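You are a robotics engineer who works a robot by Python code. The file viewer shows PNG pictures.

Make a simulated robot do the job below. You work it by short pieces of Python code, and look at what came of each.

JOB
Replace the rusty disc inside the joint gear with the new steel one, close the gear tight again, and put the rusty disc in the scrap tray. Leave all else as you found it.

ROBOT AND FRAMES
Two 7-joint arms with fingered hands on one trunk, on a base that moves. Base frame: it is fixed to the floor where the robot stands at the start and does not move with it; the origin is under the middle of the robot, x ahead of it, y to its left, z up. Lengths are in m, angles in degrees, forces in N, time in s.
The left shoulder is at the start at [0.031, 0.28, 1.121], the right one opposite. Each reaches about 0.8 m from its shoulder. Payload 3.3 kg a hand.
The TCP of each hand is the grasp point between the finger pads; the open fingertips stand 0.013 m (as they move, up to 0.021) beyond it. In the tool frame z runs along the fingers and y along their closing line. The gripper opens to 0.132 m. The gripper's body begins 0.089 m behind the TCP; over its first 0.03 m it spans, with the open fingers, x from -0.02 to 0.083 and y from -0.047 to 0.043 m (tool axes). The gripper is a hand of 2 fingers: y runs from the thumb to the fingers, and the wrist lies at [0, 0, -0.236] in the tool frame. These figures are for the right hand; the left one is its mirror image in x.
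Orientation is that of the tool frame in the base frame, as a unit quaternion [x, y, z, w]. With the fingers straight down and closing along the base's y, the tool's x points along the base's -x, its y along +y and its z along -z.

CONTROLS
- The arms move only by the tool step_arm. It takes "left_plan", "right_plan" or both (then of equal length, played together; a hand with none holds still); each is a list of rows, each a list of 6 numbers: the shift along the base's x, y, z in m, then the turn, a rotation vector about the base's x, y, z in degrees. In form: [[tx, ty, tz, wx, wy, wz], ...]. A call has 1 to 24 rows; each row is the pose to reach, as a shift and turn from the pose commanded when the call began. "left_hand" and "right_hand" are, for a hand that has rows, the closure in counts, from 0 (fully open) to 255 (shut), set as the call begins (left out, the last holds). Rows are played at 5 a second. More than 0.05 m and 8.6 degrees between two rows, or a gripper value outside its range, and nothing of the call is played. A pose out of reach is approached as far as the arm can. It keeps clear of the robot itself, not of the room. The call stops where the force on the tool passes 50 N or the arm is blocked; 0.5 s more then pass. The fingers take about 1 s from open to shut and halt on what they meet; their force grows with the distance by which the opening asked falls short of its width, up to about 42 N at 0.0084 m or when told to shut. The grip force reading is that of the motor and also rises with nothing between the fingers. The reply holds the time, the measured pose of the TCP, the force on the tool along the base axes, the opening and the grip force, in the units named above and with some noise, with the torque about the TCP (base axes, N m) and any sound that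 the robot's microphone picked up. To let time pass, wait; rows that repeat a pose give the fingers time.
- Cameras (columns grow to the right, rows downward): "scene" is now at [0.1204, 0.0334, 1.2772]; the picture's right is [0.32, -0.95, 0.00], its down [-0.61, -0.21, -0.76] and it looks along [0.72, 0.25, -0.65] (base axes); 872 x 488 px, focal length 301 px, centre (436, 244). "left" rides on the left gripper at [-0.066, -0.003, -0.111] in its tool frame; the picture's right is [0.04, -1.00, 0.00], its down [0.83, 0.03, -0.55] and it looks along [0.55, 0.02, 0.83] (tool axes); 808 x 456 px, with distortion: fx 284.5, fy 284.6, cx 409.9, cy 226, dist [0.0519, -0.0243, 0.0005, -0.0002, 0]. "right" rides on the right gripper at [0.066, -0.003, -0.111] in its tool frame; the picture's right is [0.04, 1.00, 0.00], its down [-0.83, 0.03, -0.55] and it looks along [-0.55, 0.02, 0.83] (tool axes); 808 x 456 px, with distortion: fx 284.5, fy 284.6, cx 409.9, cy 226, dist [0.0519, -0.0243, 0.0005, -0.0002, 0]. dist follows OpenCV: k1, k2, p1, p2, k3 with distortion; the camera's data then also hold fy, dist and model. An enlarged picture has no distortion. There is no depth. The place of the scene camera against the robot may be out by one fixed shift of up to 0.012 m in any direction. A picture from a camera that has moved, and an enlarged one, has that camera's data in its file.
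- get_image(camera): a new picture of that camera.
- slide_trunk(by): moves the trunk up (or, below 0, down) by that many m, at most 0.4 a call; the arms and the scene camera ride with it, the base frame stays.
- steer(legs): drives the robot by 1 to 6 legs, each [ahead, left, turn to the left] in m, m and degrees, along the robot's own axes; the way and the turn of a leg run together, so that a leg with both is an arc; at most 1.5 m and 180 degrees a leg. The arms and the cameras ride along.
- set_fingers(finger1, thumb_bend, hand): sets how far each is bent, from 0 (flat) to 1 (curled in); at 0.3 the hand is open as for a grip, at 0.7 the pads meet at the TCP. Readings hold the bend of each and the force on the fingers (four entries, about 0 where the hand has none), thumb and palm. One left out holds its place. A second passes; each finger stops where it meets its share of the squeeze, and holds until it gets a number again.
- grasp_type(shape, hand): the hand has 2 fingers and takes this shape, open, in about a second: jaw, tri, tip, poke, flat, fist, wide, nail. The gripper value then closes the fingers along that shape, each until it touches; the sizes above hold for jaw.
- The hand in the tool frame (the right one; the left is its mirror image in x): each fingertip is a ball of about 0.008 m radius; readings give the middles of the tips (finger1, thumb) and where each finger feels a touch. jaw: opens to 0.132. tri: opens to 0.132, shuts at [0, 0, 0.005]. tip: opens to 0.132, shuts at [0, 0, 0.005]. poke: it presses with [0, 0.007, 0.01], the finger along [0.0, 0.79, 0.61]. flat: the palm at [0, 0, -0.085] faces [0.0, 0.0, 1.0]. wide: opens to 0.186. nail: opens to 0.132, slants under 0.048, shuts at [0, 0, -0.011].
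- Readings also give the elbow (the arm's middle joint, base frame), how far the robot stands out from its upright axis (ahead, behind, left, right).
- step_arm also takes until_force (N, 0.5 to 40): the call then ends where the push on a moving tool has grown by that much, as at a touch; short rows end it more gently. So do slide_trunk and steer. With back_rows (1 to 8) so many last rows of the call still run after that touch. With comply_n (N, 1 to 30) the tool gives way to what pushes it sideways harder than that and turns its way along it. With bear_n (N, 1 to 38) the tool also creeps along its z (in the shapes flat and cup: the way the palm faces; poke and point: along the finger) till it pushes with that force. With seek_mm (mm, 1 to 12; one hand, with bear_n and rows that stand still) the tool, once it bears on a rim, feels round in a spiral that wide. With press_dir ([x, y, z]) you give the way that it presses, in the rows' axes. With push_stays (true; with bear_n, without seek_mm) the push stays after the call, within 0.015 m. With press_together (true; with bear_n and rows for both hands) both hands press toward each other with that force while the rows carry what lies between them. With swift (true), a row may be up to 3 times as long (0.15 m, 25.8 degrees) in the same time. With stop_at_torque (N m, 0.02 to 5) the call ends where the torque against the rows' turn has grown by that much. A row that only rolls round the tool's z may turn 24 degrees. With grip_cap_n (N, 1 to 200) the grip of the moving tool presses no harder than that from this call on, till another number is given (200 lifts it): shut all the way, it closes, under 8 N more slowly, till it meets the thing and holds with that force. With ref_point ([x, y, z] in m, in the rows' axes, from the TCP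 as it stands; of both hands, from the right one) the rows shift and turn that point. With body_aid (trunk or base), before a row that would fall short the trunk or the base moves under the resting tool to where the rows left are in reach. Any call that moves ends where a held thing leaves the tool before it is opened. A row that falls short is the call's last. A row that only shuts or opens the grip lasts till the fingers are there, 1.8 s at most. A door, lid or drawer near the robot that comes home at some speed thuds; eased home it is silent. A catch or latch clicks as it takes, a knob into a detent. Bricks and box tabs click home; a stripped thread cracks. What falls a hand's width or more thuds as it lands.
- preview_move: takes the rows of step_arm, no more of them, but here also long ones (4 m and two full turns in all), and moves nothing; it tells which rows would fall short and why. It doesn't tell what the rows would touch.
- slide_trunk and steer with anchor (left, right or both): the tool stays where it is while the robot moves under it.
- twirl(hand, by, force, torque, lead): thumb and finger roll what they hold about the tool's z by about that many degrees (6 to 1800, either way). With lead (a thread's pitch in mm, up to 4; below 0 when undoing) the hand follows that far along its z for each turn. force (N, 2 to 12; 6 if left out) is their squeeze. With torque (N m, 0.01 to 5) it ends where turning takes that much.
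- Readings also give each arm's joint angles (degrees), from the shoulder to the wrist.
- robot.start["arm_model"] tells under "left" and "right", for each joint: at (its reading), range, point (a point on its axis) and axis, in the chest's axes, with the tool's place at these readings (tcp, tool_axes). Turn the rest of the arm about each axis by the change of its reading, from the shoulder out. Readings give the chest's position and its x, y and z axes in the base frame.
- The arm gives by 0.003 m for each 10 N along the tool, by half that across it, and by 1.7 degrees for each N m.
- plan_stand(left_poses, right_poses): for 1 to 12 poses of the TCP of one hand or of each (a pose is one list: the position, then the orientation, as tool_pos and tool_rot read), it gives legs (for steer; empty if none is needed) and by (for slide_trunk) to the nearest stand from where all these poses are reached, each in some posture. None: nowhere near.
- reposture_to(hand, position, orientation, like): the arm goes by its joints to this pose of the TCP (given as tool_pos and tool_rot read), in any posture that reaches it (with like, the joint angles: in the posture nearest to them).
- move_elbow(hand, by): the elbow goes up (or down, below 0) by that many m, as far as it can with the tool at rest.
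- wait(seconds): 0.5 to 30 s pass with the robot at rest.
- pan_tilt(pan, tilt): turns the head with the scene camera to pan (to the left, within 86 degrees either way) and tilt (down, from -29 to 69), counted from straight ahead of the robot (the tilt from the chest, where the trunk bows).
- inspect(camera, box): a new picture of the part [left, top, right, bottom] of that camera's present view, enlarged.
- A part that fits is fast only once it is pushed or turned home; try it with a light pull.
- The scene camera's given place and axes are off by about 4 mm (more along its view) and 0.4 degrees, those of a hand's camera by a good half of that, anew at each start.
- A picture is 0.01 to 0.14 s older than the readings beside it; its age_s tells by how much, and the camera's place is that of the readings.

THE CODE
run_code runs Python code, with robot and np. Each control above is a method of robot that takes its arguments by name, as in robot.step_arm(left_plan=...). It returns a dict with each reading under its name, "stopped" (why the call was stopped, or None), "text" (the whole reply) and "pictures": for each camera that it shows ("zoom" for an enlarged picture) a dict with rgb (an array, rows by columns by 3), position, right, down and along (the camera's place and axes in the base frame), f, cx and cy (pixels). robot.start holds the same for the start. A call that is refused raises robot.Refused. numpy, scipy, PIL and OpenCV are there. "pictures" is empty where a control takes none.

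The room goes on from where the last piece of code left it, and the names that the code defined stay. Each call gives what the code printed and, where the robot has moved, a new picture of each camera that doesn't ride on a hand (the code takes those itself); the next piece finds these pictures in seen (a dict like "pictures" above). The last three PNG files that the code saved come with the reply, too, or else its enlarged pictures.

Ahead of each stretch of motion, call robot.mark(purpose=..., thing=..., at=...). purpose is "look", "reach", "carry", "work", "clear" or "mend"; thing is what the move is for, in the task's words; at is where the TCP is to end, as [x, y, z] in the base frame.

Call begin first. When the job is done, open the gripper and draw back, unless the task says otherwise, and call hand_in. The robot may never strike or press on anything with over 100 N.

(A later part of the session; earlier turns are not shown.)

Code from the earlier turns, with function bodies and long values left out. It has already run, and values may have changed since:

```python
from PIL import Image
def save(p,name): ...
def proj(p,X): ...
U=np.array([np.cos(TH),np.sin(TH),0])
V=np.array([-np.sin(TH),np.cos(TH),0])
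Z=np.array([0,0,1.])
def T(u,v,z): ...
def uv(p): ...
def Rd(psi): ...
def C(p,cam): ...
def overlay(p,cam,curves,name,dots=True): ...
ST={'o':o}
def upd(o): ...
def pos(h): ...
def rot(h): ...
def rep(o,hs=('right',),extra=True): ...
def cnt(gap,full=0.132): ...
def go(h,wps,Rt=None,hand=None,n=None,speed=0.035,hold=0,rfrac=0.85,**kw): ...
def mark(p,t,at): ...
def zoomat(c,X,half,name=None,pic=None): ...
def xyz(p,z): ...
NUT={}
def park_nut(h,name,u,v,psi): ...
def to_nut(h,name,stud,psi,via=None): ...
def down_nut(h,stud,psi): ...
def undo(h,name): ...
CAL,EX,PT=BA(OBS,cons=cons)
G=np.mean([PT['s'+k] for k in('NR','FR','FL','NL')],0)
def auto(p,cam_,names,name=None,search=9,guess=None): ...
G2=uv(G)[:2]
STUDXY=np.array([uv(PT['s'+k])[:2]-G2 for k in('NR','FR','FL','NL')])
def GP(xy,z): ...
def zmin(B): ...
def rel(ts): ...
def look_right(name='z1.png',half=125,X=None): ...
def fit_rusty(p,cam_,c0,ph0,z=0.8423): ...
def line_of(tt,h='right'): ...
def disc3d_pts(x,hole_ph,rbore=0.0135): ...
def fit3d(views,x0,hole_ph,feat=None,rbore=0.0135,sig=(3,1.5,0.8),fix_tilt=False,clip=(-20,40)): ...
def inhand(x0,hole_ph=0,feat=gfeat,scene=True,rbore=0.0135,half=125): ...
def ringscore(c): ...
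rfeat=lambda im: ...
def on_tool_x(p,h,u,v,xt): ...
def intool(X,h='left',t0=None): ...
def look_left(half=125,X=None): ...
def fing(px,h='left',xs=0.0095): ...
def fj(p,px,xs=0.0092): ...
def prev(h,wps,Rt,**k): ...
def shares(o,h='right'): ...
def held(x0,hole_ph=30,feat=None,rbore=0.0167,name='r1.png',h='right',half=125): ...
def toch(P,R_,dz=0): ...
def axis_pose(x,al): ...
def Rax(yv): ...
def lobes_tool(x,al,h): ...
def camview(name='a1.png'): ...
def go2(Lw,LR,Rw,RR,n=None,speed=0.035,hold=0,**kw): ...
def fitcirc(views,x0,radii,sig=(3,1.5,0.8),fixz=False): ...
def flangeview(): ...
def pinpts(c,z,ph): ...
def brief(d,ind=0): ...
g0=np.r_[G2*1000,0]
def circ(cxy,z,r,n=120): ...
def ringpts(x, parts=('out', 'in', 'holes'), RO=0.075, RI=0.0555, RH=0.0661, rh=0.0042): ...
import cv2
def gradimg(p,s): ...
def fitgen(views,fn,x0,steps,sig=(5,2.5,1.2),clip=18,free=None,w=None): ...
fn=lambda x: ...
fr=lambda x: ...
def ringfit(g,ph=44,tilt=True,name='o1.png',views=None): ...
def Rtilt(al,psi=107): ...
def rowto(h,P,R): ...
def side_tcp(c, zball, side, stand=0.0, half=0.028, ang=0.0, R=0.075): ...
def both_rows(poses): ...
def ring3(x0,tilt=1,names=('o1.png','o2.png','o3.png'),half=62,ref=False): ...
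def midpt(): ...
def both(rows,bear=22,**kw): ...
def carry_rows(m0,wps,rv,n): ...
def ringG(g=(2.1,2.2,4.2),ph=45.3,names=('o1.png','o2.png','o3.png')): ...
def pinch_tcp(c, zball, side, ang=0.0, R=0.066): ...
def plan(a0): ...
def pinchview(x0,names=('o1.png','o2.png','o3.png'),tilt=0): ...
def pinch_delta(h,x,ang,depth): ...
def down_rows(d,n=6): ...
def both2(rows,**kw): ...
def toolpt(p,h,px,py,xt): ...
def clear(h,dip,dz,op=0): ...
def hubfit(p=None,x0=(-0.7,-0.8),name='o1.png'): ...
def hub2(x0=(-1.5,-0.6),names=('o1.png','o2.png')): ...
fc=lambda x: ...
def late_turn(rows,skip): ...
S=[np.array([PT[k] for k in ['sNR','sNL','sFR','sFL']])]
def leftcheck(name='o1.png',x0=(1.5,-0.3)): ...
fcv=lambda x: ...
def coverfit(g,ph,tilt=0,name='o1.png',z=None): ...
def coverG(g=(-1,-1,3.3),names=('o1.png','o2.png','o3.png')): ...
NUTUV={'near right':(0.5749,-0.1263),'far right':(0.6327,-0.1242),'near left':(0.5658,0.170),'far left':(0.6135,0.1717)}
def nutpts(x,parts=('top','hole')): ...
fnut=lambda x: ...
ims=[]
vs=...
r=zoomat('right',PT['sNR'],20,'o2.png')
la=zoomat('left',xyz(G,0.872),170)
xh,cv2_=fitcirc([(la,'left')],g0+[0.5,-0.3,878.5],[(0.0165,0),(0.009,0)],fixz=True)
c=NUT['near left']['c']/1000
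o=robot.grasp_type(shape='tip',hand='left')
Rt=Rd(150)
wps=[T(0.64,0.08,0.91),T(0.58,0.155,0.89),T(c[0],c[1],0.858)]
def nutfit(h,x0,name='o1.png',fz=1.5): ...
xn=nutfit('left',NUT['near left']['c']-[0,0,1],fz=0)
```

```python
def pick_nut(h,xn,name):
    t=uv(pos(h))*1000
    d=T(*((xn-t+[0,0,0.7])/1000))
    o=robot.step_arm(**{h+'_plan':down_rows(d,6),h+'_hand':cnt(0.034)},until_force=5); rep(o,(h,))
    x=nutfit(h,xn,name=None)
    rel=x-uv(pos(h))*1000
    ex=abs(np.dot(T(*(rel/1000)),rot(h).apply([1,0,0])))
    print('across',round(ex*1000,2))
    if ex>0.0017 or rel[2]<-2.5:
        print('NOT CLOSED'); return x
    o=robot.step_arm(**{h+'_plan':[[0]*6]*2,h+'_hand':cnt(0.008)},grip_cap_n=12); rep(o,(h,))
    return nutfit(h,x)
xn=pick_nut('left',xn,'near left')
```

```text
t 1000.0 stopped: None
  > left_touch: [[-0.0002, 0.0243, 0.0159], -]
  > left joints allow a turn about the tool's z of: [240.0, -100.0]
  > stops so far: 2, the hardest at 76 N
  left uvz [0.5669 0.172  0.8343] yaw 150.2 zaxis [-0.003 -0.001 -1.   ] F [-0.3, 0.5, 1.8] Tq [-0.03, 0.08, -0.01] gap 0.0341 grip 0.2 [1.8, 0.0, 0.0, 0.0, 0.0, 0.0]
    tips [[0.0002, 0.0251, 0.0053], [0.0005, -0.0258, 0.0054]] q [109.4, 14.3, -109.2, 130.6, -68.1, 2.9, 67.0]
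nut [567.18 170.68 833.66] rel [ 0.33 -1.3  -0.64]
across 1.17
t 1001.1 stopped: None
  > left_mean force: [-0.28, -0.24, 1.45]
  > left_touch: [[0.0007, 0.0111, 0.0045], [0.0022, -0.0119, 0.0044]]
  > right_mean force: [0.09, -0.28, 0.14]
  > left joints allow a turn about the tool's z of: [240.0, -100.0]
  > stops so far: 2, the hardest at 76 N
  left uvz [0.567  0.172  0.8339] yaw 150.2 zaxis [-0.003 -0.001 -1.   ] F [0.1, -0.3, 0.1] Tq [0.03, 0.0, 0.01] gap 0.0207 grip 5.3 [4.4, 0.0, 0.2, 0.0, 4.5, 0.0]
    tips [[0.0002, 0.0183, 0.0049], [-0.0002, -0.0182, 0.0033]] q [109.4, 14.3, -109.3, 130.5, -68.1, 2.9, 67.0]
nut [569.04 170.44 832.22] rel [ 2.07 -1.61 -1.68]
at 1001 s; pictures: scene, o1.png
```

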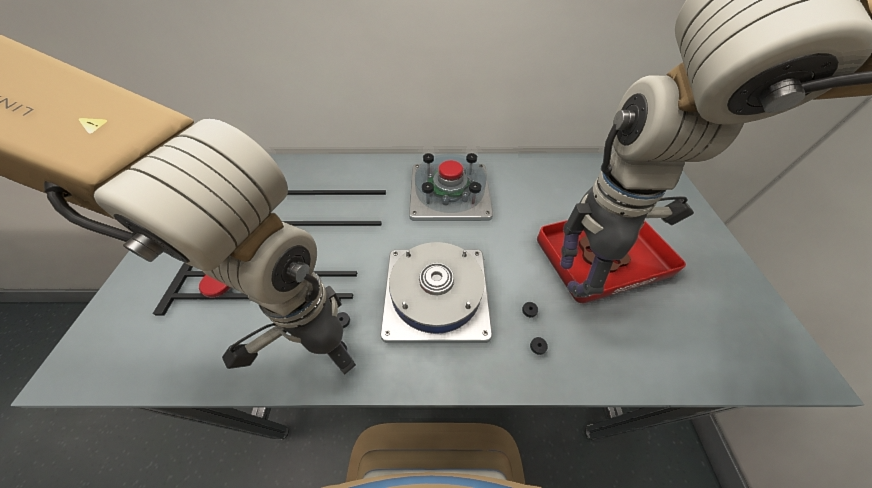

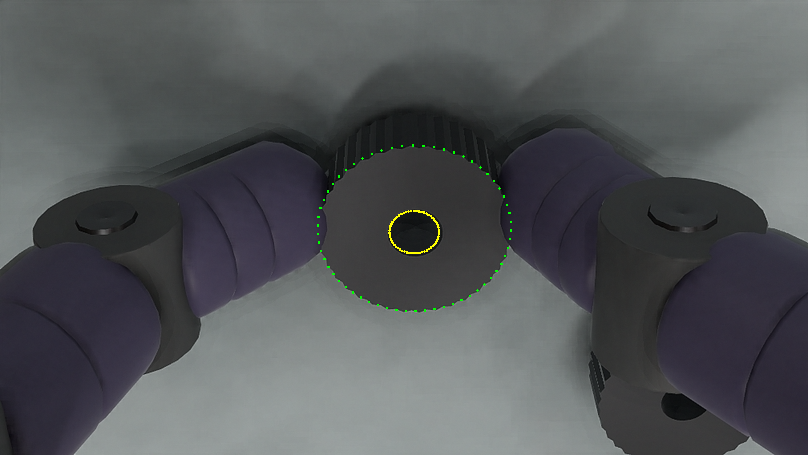

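```python
def carry_nut(h,name,stud,psi,etool):
    p=uv(pos(h)); Rt=Rd(psi)
    tg=xyz(PT[stud],0.8995)-Rt.apply([etool[0],etool[1],0]); q=uv(tg)
    mark('carry',name+' thumb nut',xyz(tg,0.887))
    m=p+(q-p)*0.12; m2=p+(q-p)*0.7
    wps=[T(p[0],p[1],p[2]+0.012),T(m[0],m[1],0.885),T(m2[0],m2[1],0.909),tg]
    return go(h,wps,Rt,speed=0.022)
carry_nut('left','near left','sNL',200,(0.0021,0))
def nutcheck(h,stud,etool=(0.002,0),other=True):
    t=pos(h); guess=uv(t+rot(h).apply([etool[0],etool[1],0.001]))*1000
    p_=zoomat(h,t,70)
    x=fitgen([(p_,h)],fnut,guess,[1.5,1.5,1.5],sig=(10,5,2.5),clip=6)
    print('in hand',(x-uv(t)*1000).round(2),'tool',(rot(h).inv().apply(T(*(x/1000))-t)*1000).round(2),'vs stud (raw)',(x[:2]-uv(PT[stud])[:2]*1000).round(2))
    sc=zoomat('scene',xyz(PT[stud],0.885),16)
    oh='right' if h=='left' else 'left'
    ot=zoomat(oh,xyz(PT[stud],0.885),22)
    s_=[circ(uv(PT[stud])[:2]-G2,0.8795,0.002,20),circ(uv(PT[stud])[:2]-G2,0.8668,0.0042,30)]
    overlay(p_,h,fnut(x)+s_,'o1.png'); overlay(sc,'scene',fnut(x)+s_,'o2.png'); overlay(ot,oh,fnut(x)+s_,'o3.png')
    return x,p_,sc,ot
xn,p_,sc,ot=nutcheck('left','sNL')
```

```text
t 1004.2 stopped: None
  > left_touch: [[0.0012, 0.0118, 0.0057], [0.0015, -0.011, 0.0037]]
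  > left joints allow a turn about the tool's z of: [290.0, -60.0]
  > stops so far: 2, the hardest at 76 N
  left uvz [0.6182 0.072  0.8987] yaw -160.3 zaxis [ 0.  0. -1.] F [-0.2, 0.1, -0.3] Tq [0.01, -0.01, 0.01] gap 0.0216 grip 5.3 [4.3, 0.0, 0.0, 0.1, 4.2, 0.0]
    tips [[0.0002, 0.0183, 0.0049], [-0.0002, -0.0182, 0.0033]] q [118.1, -2.0, -104.3, 103.8, -69.1, 21.1, 109.0]
in hand [ 3.31 -0.05 -3.08] tool [3.3  0.2  3.08] vs stud (raw) [ 2.2  -0.72]
at 1004 s; pictures: scene, o1.png, o2.png, o3.png
```

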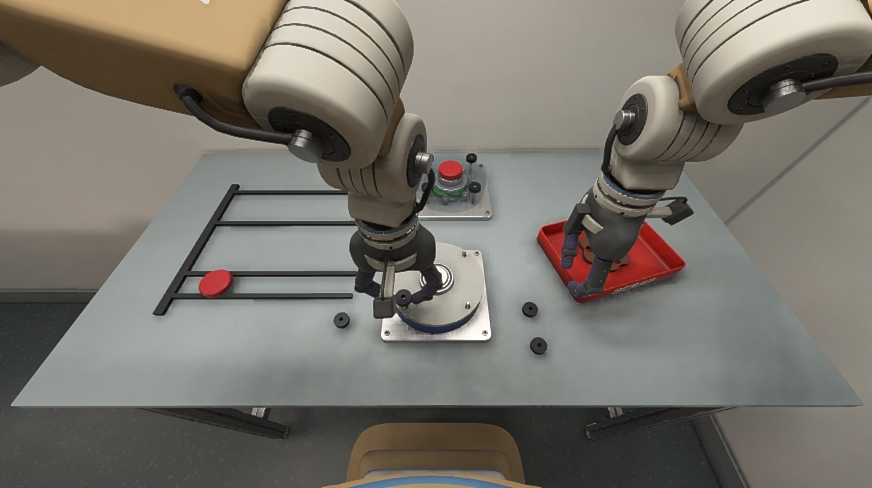

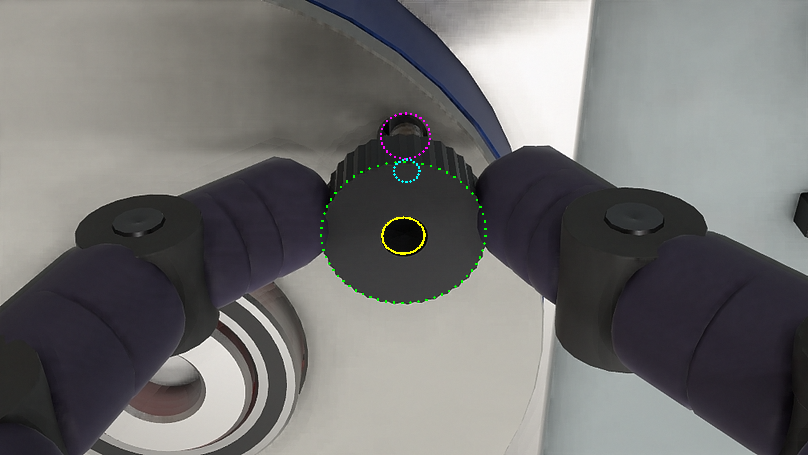

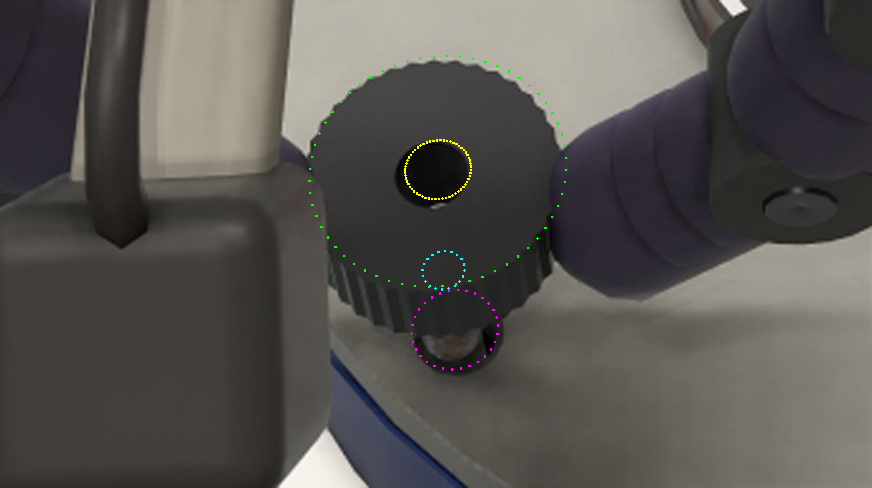

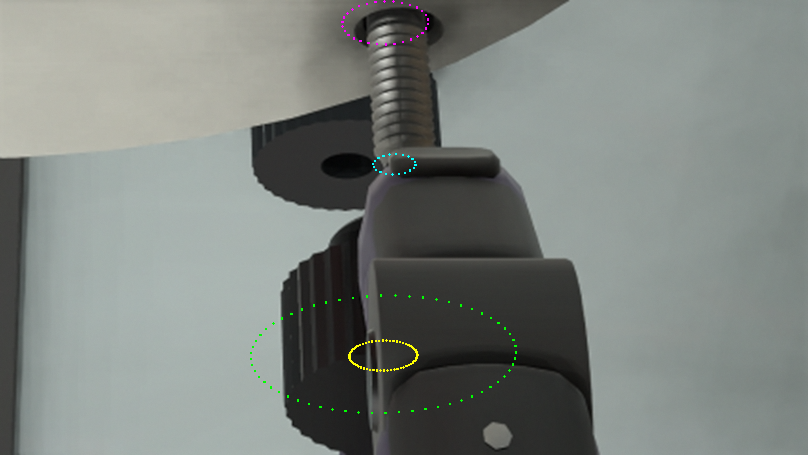

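```python
def lower_nut(h,du,dv,dz=0.017,n=11,f=3):
    rows=[[*((du*U+dv*V)*min(1,i/2)-dz*Z*i/n),0,0,0] for i in range(1,n+1)]
    o=robot.step_arm(**{h+'_plan':rows},until_force=f); rep(o,(h,)); return o
o=lower_nut('left',0.0,0.0008)
xn,p_,sc,ot=nutcheck('left','sNL')
```

```text
t 1007.3 stopped: stopped in row 11 (left hand): the force on the tool changed by as much as was asked; the commanded pose now lies on the row's line, as far along as the tool got
  > left_touch: [[0.0016, 0.0125, 0.0054], [0.001, -0.0111, 0.0042]]
  > left joints allow a turn about the tool's z of: [260.0, -60.0]
  > stops so far: 2, the hardest at 76 N
  > stopped in row 11 (left hand): the force on the tool changed by as much as was asked; the commanded pose now lies on the row's line, as far along as the tool got
  left uvz [0.6158 0.074  0.8833] yaw -160.3 zaxis [ 0.  0. -1.] F [0.3, -0.7, 1.4] Tq [-0.02, 0.0, 0.01] gap 0.0212 grip 7.4 [6.6, 0.1, 0.0, 0.0, 6.2, 0.1]
    tips [[0.0002, 0.0183, 0.0049], [-0.0008, -0.0173, 0.004]] q [115.9, -2.2, -105.4, 104.3, -68.5, 18.6, 109.3]
in hand [ 4.49 -2.4  -3.63] tool [4.38 2.6  3.63] vs stud (raw) [ 1.06 -1.1 ]
at 1007 s; pictures: scene, o1.png, o2.png, o3.png
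```

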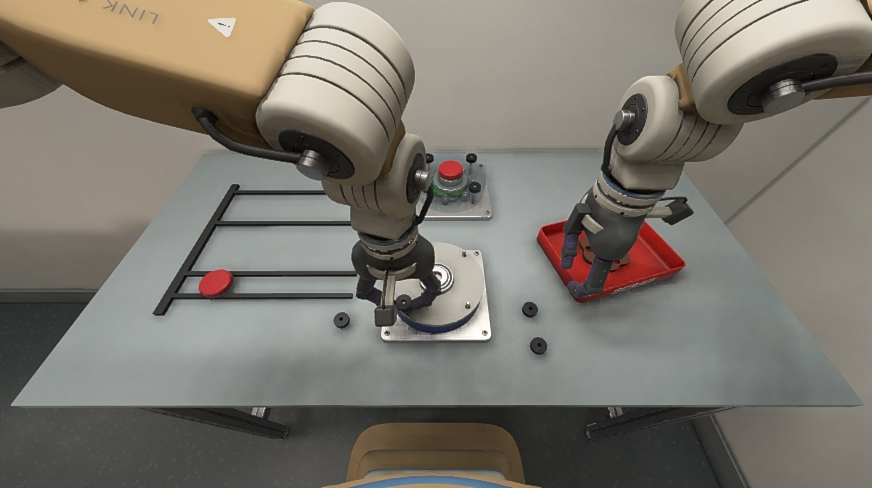

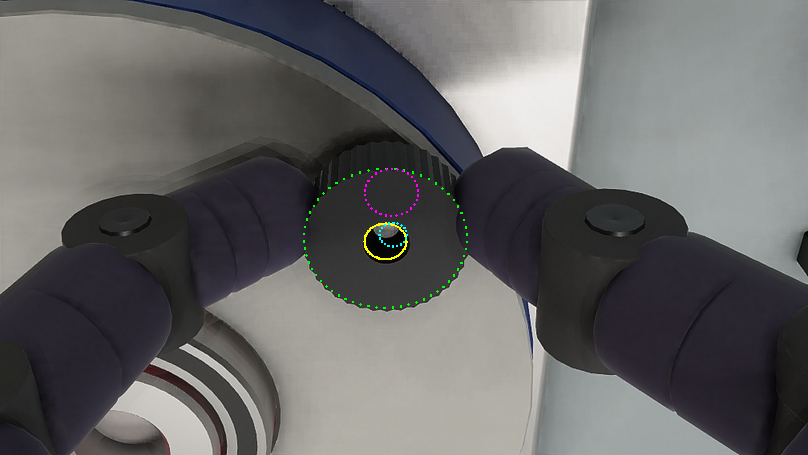

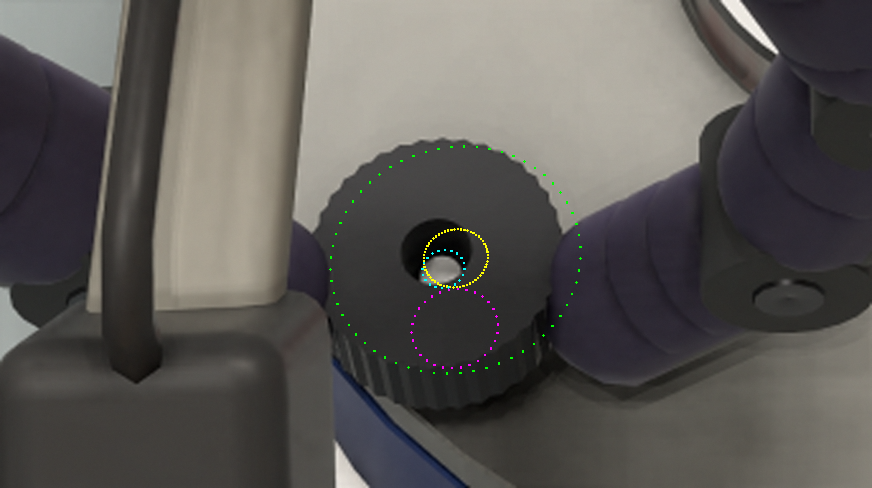

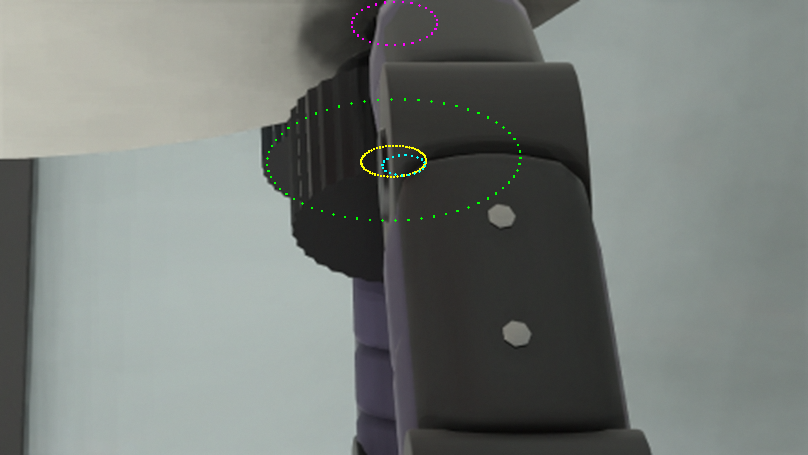

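```python
mark('work','near left thumb nut: screw on',xyz(PT['sNL'],0.8822))
d=0.0030*U-0.0017*V+0.0022*Z
o=robot.step_arm(left_plan=[[0]*6,[*(d*0.5),0,0,0],[*d,0,0,0]],left_hand=cnt(0.031)); rep(o,('left',))
def nutz(stud,h,z0=884,name='o1.png'):
    # the nut stands on a known stud: fit its top in the hand camera and in the scene camera
    c=uv(PT[stud])[:2]*1000
    p_=zoomat(h,xyz(PT[stud],z0/1000),70)
    x=fitgen([(p_,h)],fnut,[*c,z0],[1.5,1.5,1.5],sig=(10,5,2.5),clip=6)
    t=uv(pos(h))*1000
    print('hand cam: vs stud',(x[:2]-c).round(2),'z %.2f'%x[2],'rel tcp',(x-t).round(2))
    sc=zoomat('scene',xyz(PT[stud],0.88),20)
    oh='right' if h=='left' else 'left'
    ot=zoomat(oh,xyz(PT[stud],0.877),24)
    overlay(p_,h,fnut(x),name); save(sc,'o2.png'); save(ot,'o3.png')
    return x
xn=nutz('sNL','left')
```

```text
t 1008.8 stopped: None
  > left joints allow a turn about the tool's z of: [250.0, -60.0]
  > stops so far: 2, the hardest at 76 N
  left uvz [0.6192 0.0715 0.8852] yaw -160.3 zaxis [ 0.  0. -1.] F [-0.9, 0.3, 0.5] Tq [-0.03, 0.0, -0.01] gap 0.03 grip 0.1 [0.0, 0.0, 0.0, 0.0, 0.0, 0.0]
    tips [[0.0007, 0.0234, 0.0052], [0.0005, -0.0246, 0.0057]] q [116.1, -2.5, -105.5, 103.1, -68.6, 19.1, 108.6]
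hand cam: vs stud [0.95 0.43] z 884.61 rel tcp [ 1.06  1.61 -0.59]
at 1009 s; pictures: scene, o1.png, o2.png, o3.png
```

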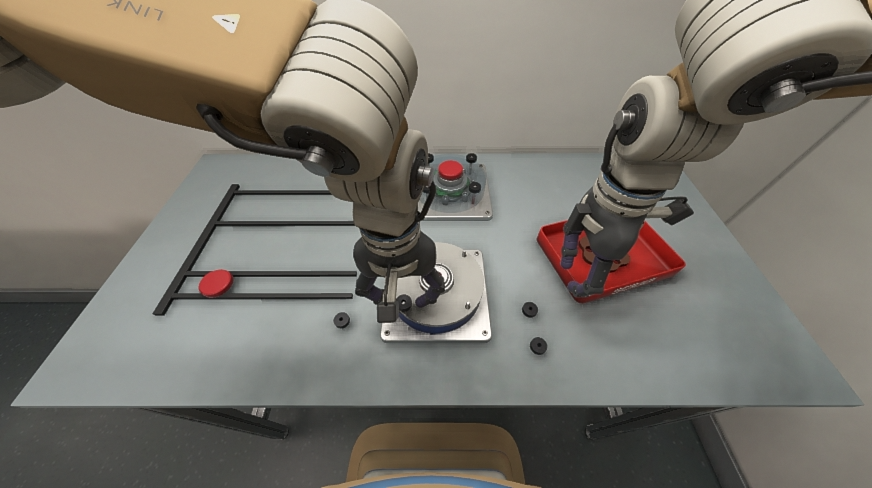

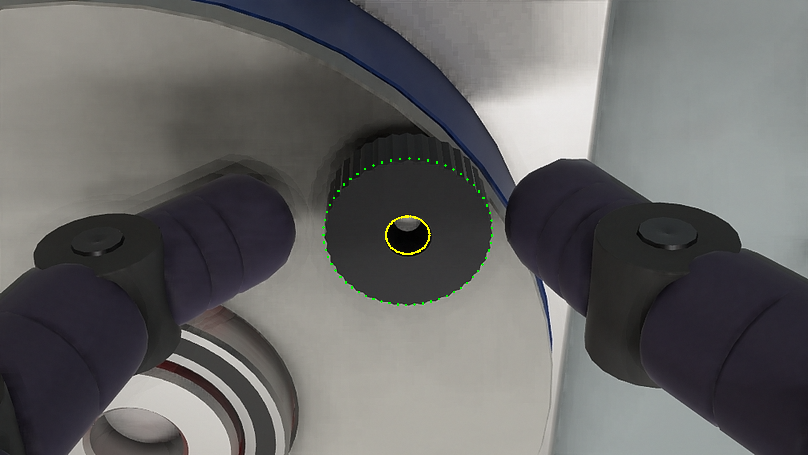

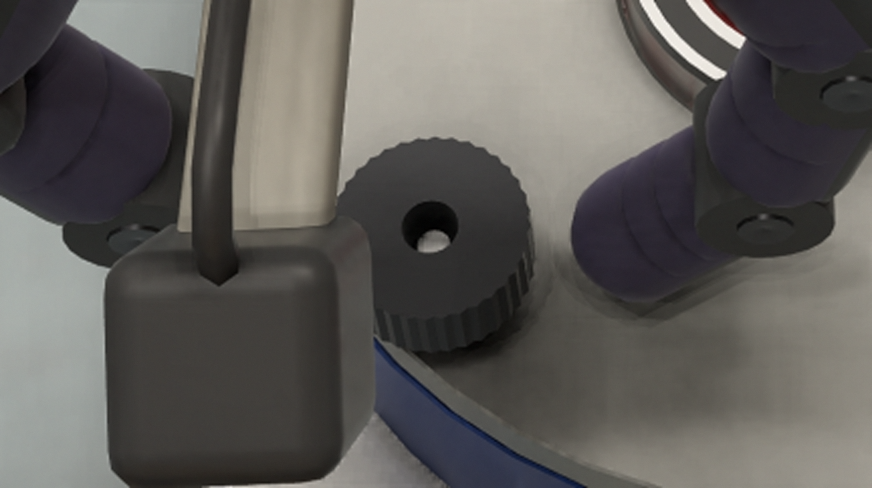

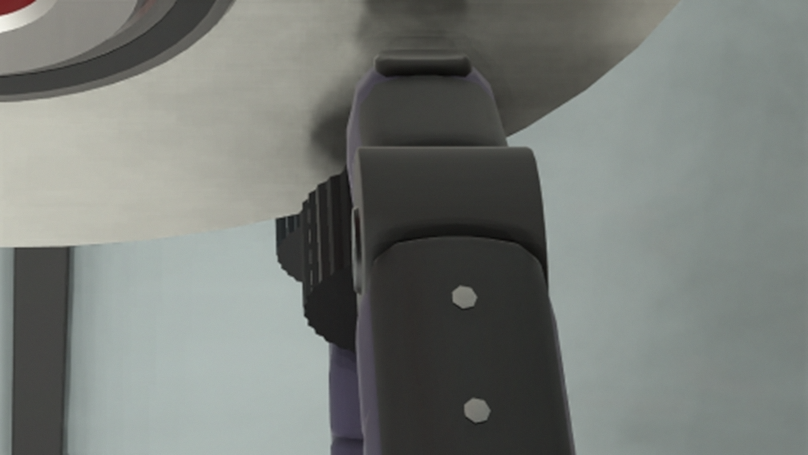

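```python
d=0.0008*U+0.0013*V
o=robot.step_arm(left_plan=[[*d,0,0,0]],grip_cap_n=200); rep(o,('left',))
o=robot.twirl(hand='left',by=720,force=8,lead=1.0); rep(o,('left',))
print(o['text'].split('\n')[-3:])
xn=nutz('sNL','left',883)
```

```text
t 1009.3 stopped: None
  > left joints allow a turn about the tool's z of: [260.0, -60.0]
  > stops so far: 2, the hardest at 76 N
  left uvz [0.6209 0.0728 0.8839] yaw -160.3 zaxis [ 0.  0. -1.] F [0.4, 0.4, 0.1] Tq [0.0, 0.01, -0.03] gap 0.03 grip 0.1 [0.1, 0.0, 0.0, 0.0, 0.1, 0.0]
    tips [[0.0007, 0.0234, 0.0052], [0.0005, -0.0246, 0.0057]] q [116.1, -2.3, -105.6, 103.1, -68.5, 19.0, 108.3]
t 1050.5 stopped: None
  > left_mean force: [-0.16, -0.05, -0.11]
  > right_mean force: [0.05, 0.03, -0.2]
  > stops so far: 2, the hardest at 76 N
  > fingers rolled: 720.0
  > strokes: 6
  left uvz [0.6192 0.0731 0.8804] yaw 19.3 zaxis [-0.008 -0.001 -1.   ] F [0.2, -0.3, -0.6] Tq [-0.03, -0.02, 0.02] gap 0.0264 grip 0.1 [0.1, 0.0, 0.0, 0.1, 0.1, 0.0]
    tips [[0.0002, 0.0218, 0.0058], [-0.0006, -0.0235, 0.005]] q [112.1, -1.7, -101.8, 101.9, -73.7, 17.0, -74.0]
['stops so far: 2, the hardest at 76 N', 'fingers rolled: 720.0', 'strokes: 6']
hand cam: vs stud [ 1.11 -0.66] z 881.94 rel tcp [ 1.13 -1.12  1.54]
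at 1050 s; pictures: scene, o1.png, o2.png, o3.png
```

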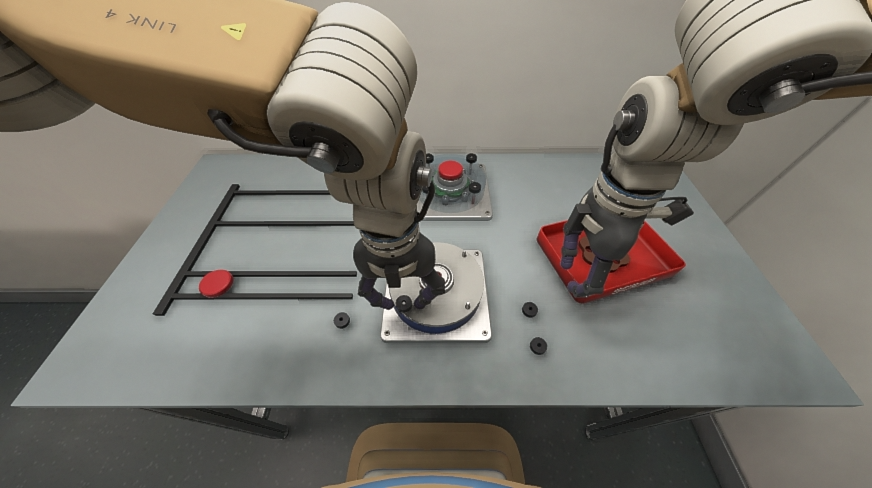

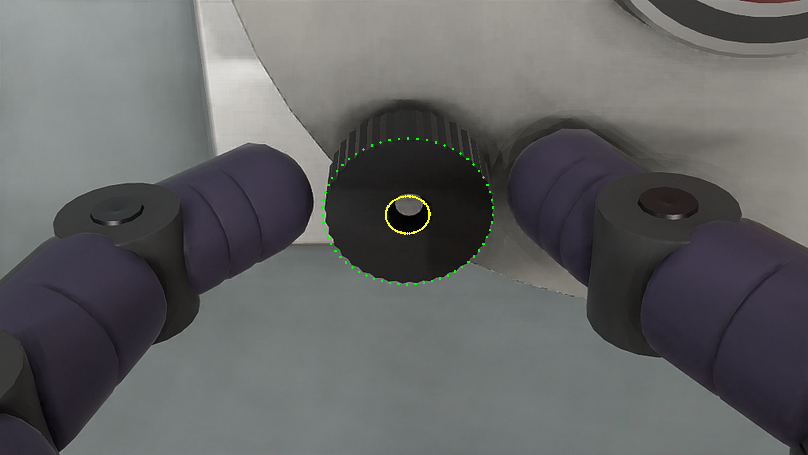

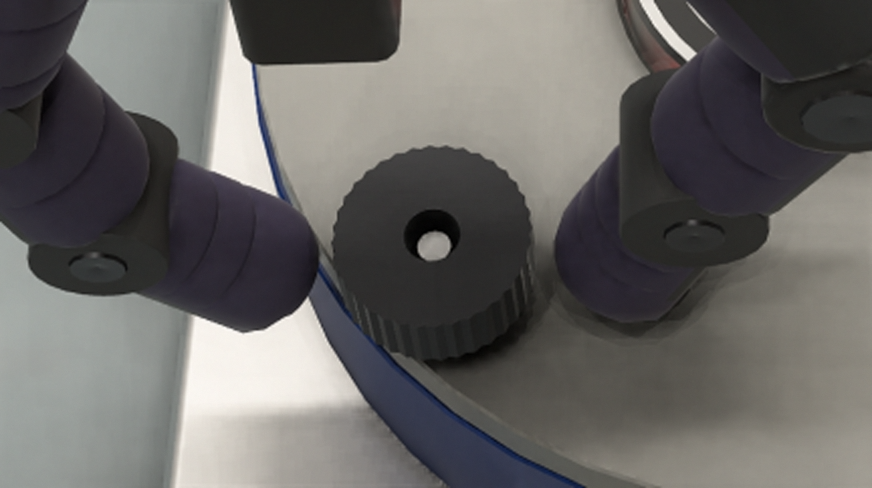

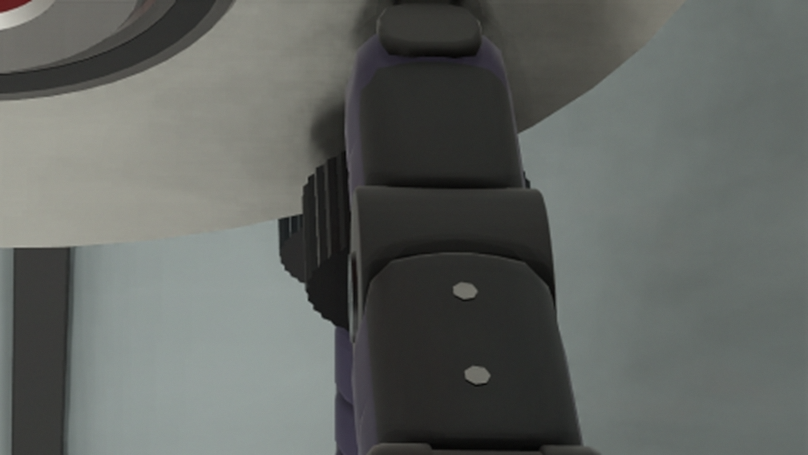

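```python
o=robot.twirl(hand='left',by=1440,force=8,lead=0.1,torque=0.25); rep(o,('left',))
print([l for l in o['text'].split('\n')[-6:]])
xn=nutz('sNL','left',881)
```

```text
t 1142.1 stopped: the twist at the wrist rose to the torque asked for
  > left_mean force: [-0.25, -0.1, 0.34]
  > left_touch: [[-0.0004, 0.012, 0.0042], -]
  > right_mean force: [-0.13, -0.13, -0.07]
  > stops so far: 2, the hardest at 76 N
  > fingers rolled: 1011.0
  > strokes: 10
  > stopped: the twist at the wrist rose to the torque asked for
  left uvz [0.62   0.0735 0.879 ] yaw 88.4 zaxis [-0.012 -0.011 -1.   ] F [-0.2, -0.5, 0.2] Tq [0.0, 0.02, 0.02] gap 0.0275 grip 0.1 [0.6, 0.0, 0.0, 0.0, 0.3, 0.0]
    tips [[0.0008, 0.0202, 0.0039], [0.0001, -0.0191, 0.0024]] q [105.5, -0.2, -94.5, 100.6, -82.3, 12.3, -7.6]
['chest axes: [[0.9542, 0.2956, -0.0467], [-0.2959, 0.9552, 0.0008], [0.0449, 0.013, 0.9989]]', 'head pan, tilt: [-0.1, 52.1]', 'stops so far: 2, the hardest at 76 N', 'fingers rolled: 1011.0', 'strokes: 10', 'stopped: the twist at the wrist rose to the torque asked for']
hand cam: vs stud [-4.26 -8.14] z 884.20 rel tcp [-4.98 -8.99  5.2 ]
at 1142 s; pictures: scene, o1.png, o2.png, o3.png
```

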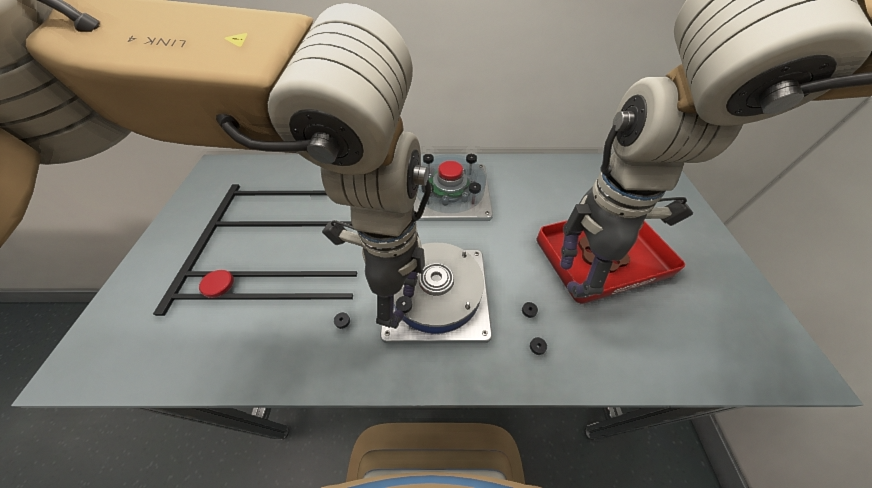

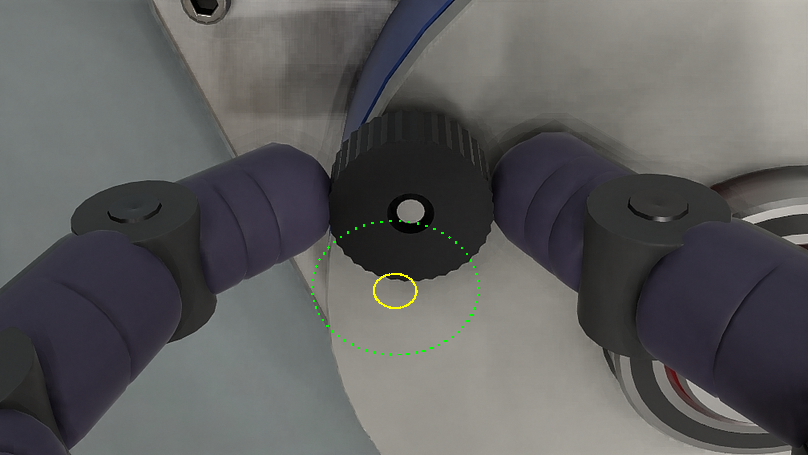

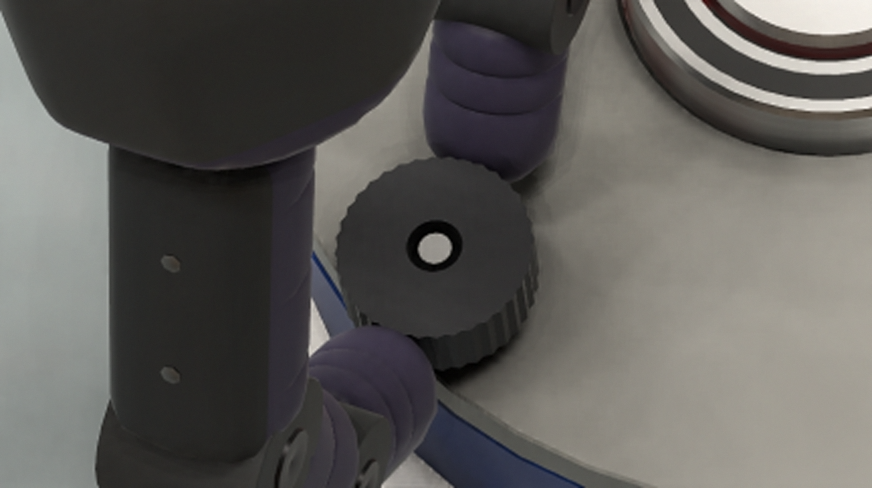

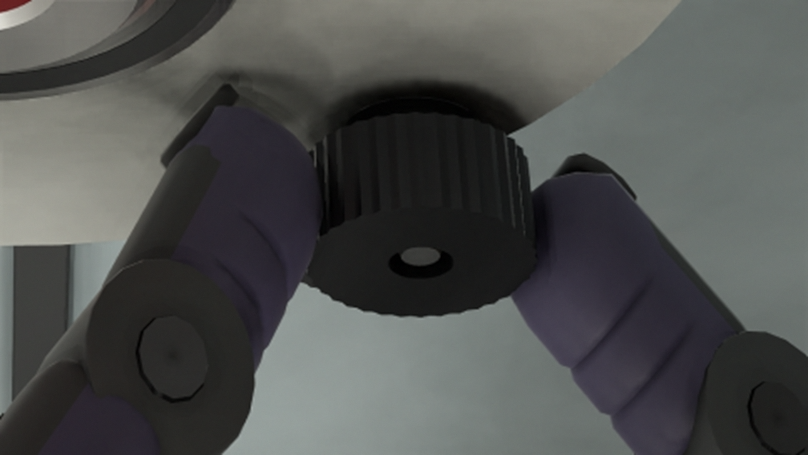

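```python
def snug(h,dz=0.0,tq=0.3,cap=30):
    o=robot.step_arm(**{h+'_plan':[[0,0,dz,0,0,0]]*2}) if dz else None
    o=robot.step_arm(**{h+'_plan':[[0]*6]*3,h+'_hand':cnt(0.004)},grip_cap_n=cap); rep(o,(h,))
    r0=rot(h)
    o=robot.step_arm(**{h+'_plan':[[0,0,0,0,0,-2.0*i] for i in range(1,13)]},stop_at_torque=tq); rep(o,(h,))
    print('turned',np.degrees((rot(h)*r0.inv()).as_rotvec()[2]).round(1))
    return o
sc0=zoomat('scene',xyz(PT['sNL'],0.88),14,'o1.png')
o=snug('left',dz=0.002)
sc1=zoomat('scene',xyz(PT['sNL'],0.88),14,'o2.png')
ot=zoomat('right',xyz(PT['sNL'],0.877),24,'o3.png')
```

```text
t 1143.8 stopped: None
  > left_mean force: [-0.48, -0.06, 0.23]
  > left_touch: [[0.0003, 0.0126, 0.0042], [-0.0002, -0.0111, 0.0036]]
  > right_mean force: [0.05, -0.05, 0.08]
  > left joints allow a turn about the tool's z of: [170.0, -180.0]
  > stops so far: 2, the hardest at 76 N
  left uvz [0.6204 0.0738 0.8809] yaw 88.4 zaxis [-0.012 -0.011 -1.   ] F [-0.2, -0.1, 0.0] Tq [0.01, -0.03, 0.0] gap 0.0219 grip 30.2 [26.4, 0.0, 0.1, 0.0, 26.1, 0.0]
    tips [[0.0001, 0.0169, 0.0044], [-0.0001, -0.0153, 0.0034]] q [106.4, -0.3, -95.9, 100.8, -80.6, 13.0, -7.3]
t 1148.1 stopped: None
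  > left_touch: [[0.0008, 0.011, 0.0039], [0.0011, -0.0118, 0.0027]]
  > left joints allow a turn about the tool's z of: [150.0, -200.0]
  > stops so far: 2, the hardest at 76 N
  left uvz [0.6225 0.0767 0.882 ] yaw 64.6 zaxis [-0.01  -0.009 -1.   ] F [3.8, 6.6, 1.1] Tq [0.0, 0.0, 0.08] gap 0.021 grip 30.2 [24.5, 0.0, 0.0, 0.1, 27.9, 0.0]
    tips [[0.0004, 0.0157, 0.0033], [-0.0001, -0.0153, 0.0034]] q [116.2, -1.6, -106.8, 103.4, -67.0, 19.3, -27.2]
turned -23.8
at 1148 s; pictures: scene, o1.png, o2.png, o3.png
```

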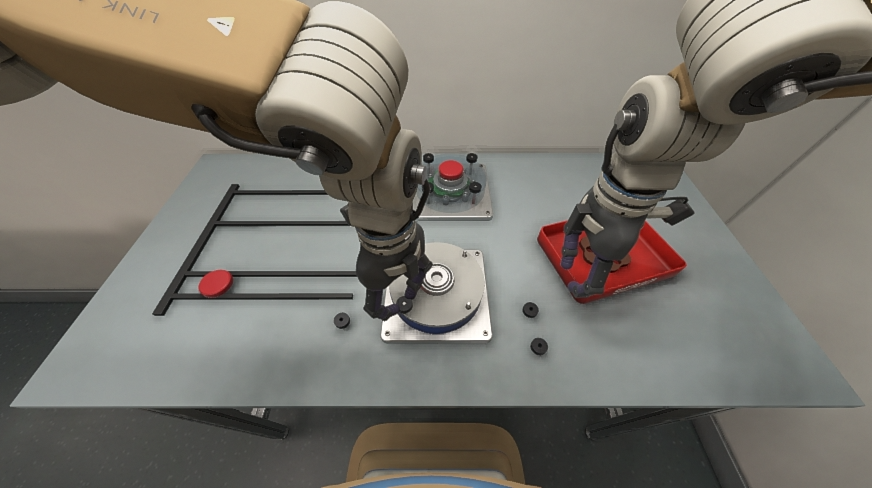

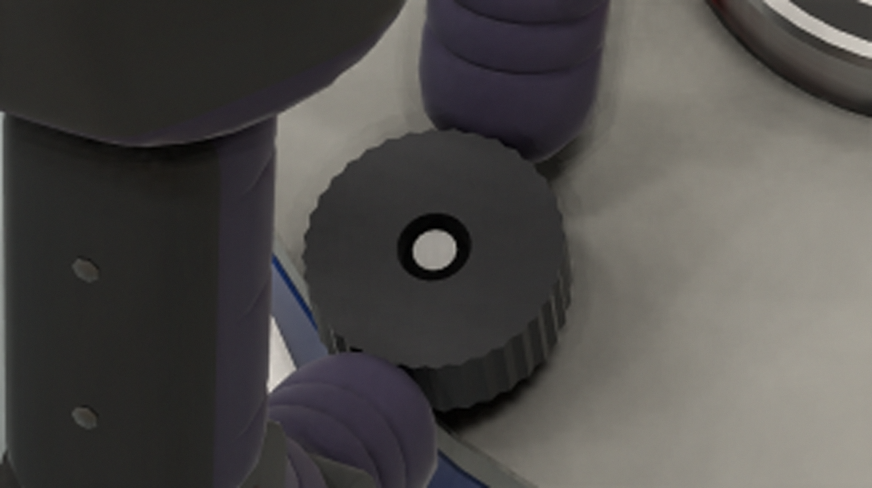

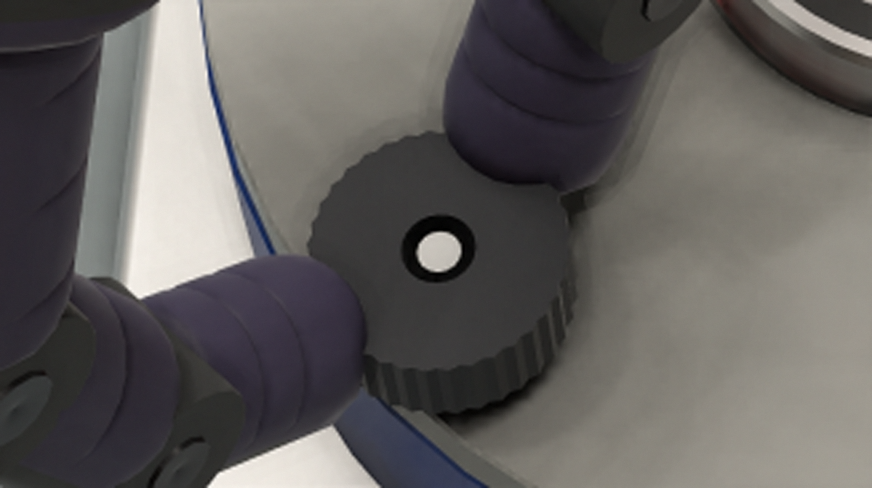

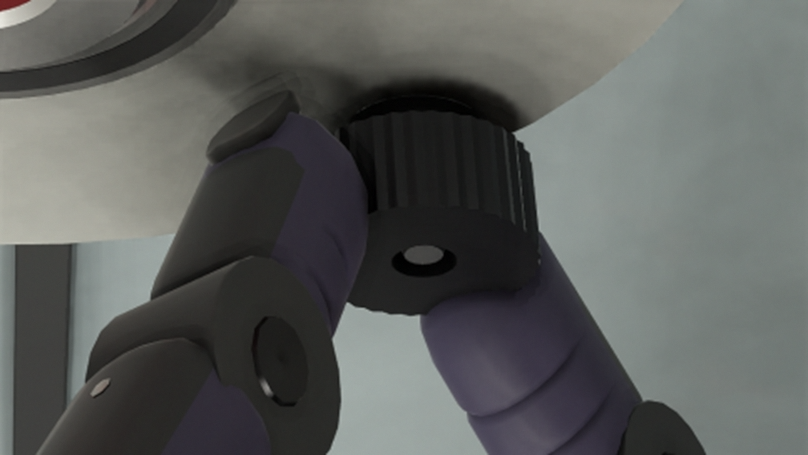

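```python
def knurl(p,cam_,stud,z=880.0,arc=None,name=None):
    c=uv(PT[stud])[:2]*1000
    x=fitgen([(p,cam_)],lambda x: nutpts([*x[:3],1.95,3.2]),[*c,z],[.5,.5,0],sig=(8,4,2),clip=10)
    q=C(p,cam_); th=np.radians(np.arange(0,360,0.5)); rs=np.arange(10.0,14.01,0.05)
    P=np.array([[T((x[0]+r_*np.cos(t))/1000,(x[1]+r_*np.sin(t))/1000,z/1000) for t in th] for r_ in rs])
    px=proj(q,P.reshape(-1,3)).reshape(len(rs),len(th),2).astype(np.float32)
    im=cv2.remap(np.asarray(p['rgb']),px[...,0],px[...,1],cv2.INTER_CUBIC)
    return im,th
i0,th=knurl(sc0,'scene','sNL'); i1,_=knurl(sc1,'scene','sNL')
Image.fromarray(cv2.resize(np.clip(np.vstack([i0,i1]).astype(float)*1.6,0,255).astype(np.uint8),None,fx=1.5,fy=2)).save('o1.png')
for im in (i0,i1):
    g=im.astype(float).mean(2).mean(0)
    sel=(np.degrees(th)>25)&(np.degrees(th)<85)
    y=g[sel]-np.polyval(np.polyfit(th[sel],g[sel],3),th[sel])
    sp=[(abs((y*np.exp(-1j*N*th[sel])).sum()),N) for N in range(20,60)]
    print(max(sp),{N:round(float(np.degrees(np.angle((y*np.exp(-1j*N*th[sel])).sum()))/N),2) for N in (30,32,36,40)})
```

```text
(np.float64(147.75723321542918), 36) {30: 2.01, 32: -4.17, 36: 0.02, 40: 3.25}
(np.float64(95.04697587484857), 36) {30: -3.31, 32: 3.78, 36: -3.19, 40: 0.45}
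at 1148 s; pictures: o1.png
```

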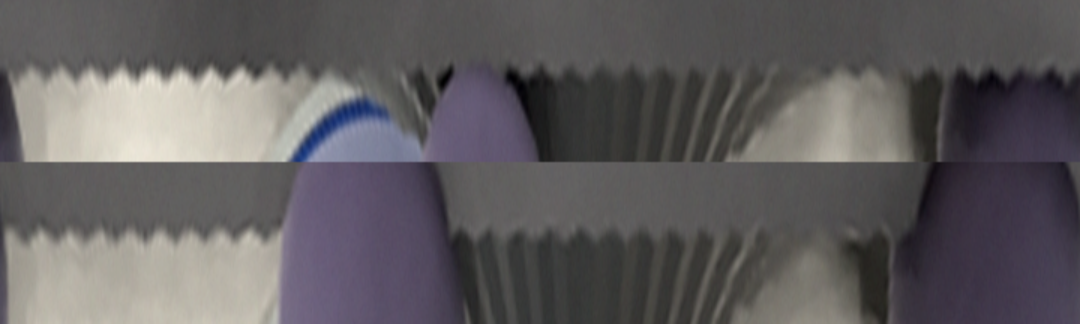

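```python
def kphase(stud,arc,z=880.0,save_=None):
    p=zoomat('scene',xyz(PT[stud],0.88),14,save_)
    im,th=knurl(p,'scene',stud,z)
    g=im.astype(float).mean(2)[25:55].mean(0); d=np.degrees(th); d=np.where(d>arc[0]+360,d-360,d) if arc[0]<0 else d
    sel=(d>arc[0])&(d<arc[1]); t=np.radians(d[sel])
    y=g[sel]-np.polyval(np.polyfit(t,g[sel],2),t); w=np.sin(np.pi*(d[sel]-arc[0])/(arc[1]-arc[0]))
    F=(w*y*np.exp(-1j*36*t)).sum()
    return round(float(-np.degrees(np.angle(F))/36),2),round(float(abs(F)))
print('phase',kphase('sNL',(10,70)))
F=np.array(ST['o']['left_wrist_force']); d=np.r_[F[:2]*0.00017,0]
o=robot.step_arm(left_plan=[[*d,0,0,0]]*3,left_hand=255,grip_cap_n=200); rep(o,('left',))
print('phase',kphase('sNL',(10,70)))
for k in range(4):
    r0=rot('left')
    o=robot.step_arm(left_plan=[[0,0,0,0,0,-2],[0,0,0,0,0,-4]],stop_at_torque=0.25); upd(o)
    print(k,o['stopped'],'yaw step',np.degrees((rot('left')*r0.inv()).as_rotvec()[2]).round(1),'Tq',o['left_torque'],'F',o['left_wrist_force'],o['left_finger forces'],'phase',kphase('sNL',(10,65)))
    if o['stopped'] or o['left_torque'][2]>0.28: break
sc1=zoomat('scene',xyz(PT['sNL'],0.88),14,'o2.png')
```

```text
phase (3.18, 175)
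t 1148.7 stopped: None
  > left_mean force: [2.71, 4.28, 0.22]
  > left_touch: [[0.0014, 0.0117, 0.0045], [0.0014, -0.0107, 0.0029]]
  > right_mean force: [0.04, -0.11, -0.09]
  > left joints allow a turn about the tool's z of: [150.0, -200.0]
  > stops so far: 2, the hardest at 76 N
  left uvz [0.6231 0.077  0.8817] yaw 64.5 zaxis [-0.012 -0.008 -1.   ] F [2.4, 4.5, -0.1] Tq [0.06, 0.02, 0.09] gap 0.0209 grip 42.9 [35.1, 0.0, 0.0, 0.1, 37.0, 0.1]
    tips [[0.0004, 0.0157, 0.0033], [0.0004, -0.0151, 0.0036]] q [116.2, -1.6, -107.0, 103.1, -66.9, 19.4, -27.6]
phase (3.26, 166)
0 None yaw step -4.0 Tq [0.08, 0.02, 0.18] F [3.9, 4.9, 0.2] [34.8, 0.0, 0.0, 0.0, 38.4, 0.0] phase (2.54, 159)
1 None yaw step -3.6 Tq [0.05, 0.0, 0.2] F [6.1, 4.9, 0.0] [33.9, 0.0, 0.1, 0.0, 39.7, 0.1] phase (1.54, 165)
2 None yaw step -4.4 Tq [0.1, 0.0, 0.01] F [12.4, 13.2, -0.7] [34.7, 0.0, 0.0, 0.0, 35.1, 0.1] phase (2.46, 139)
3 None yaw step -3.9 Tq [0.06, -0.01, 0.11] F [13.9, 12.7, 0.5] [33.6, 0.0, 0.1, 0.1, 36.3, 0.1] phase (1.91, 202)
at 1152 s; pictures: scene, o2.png
```

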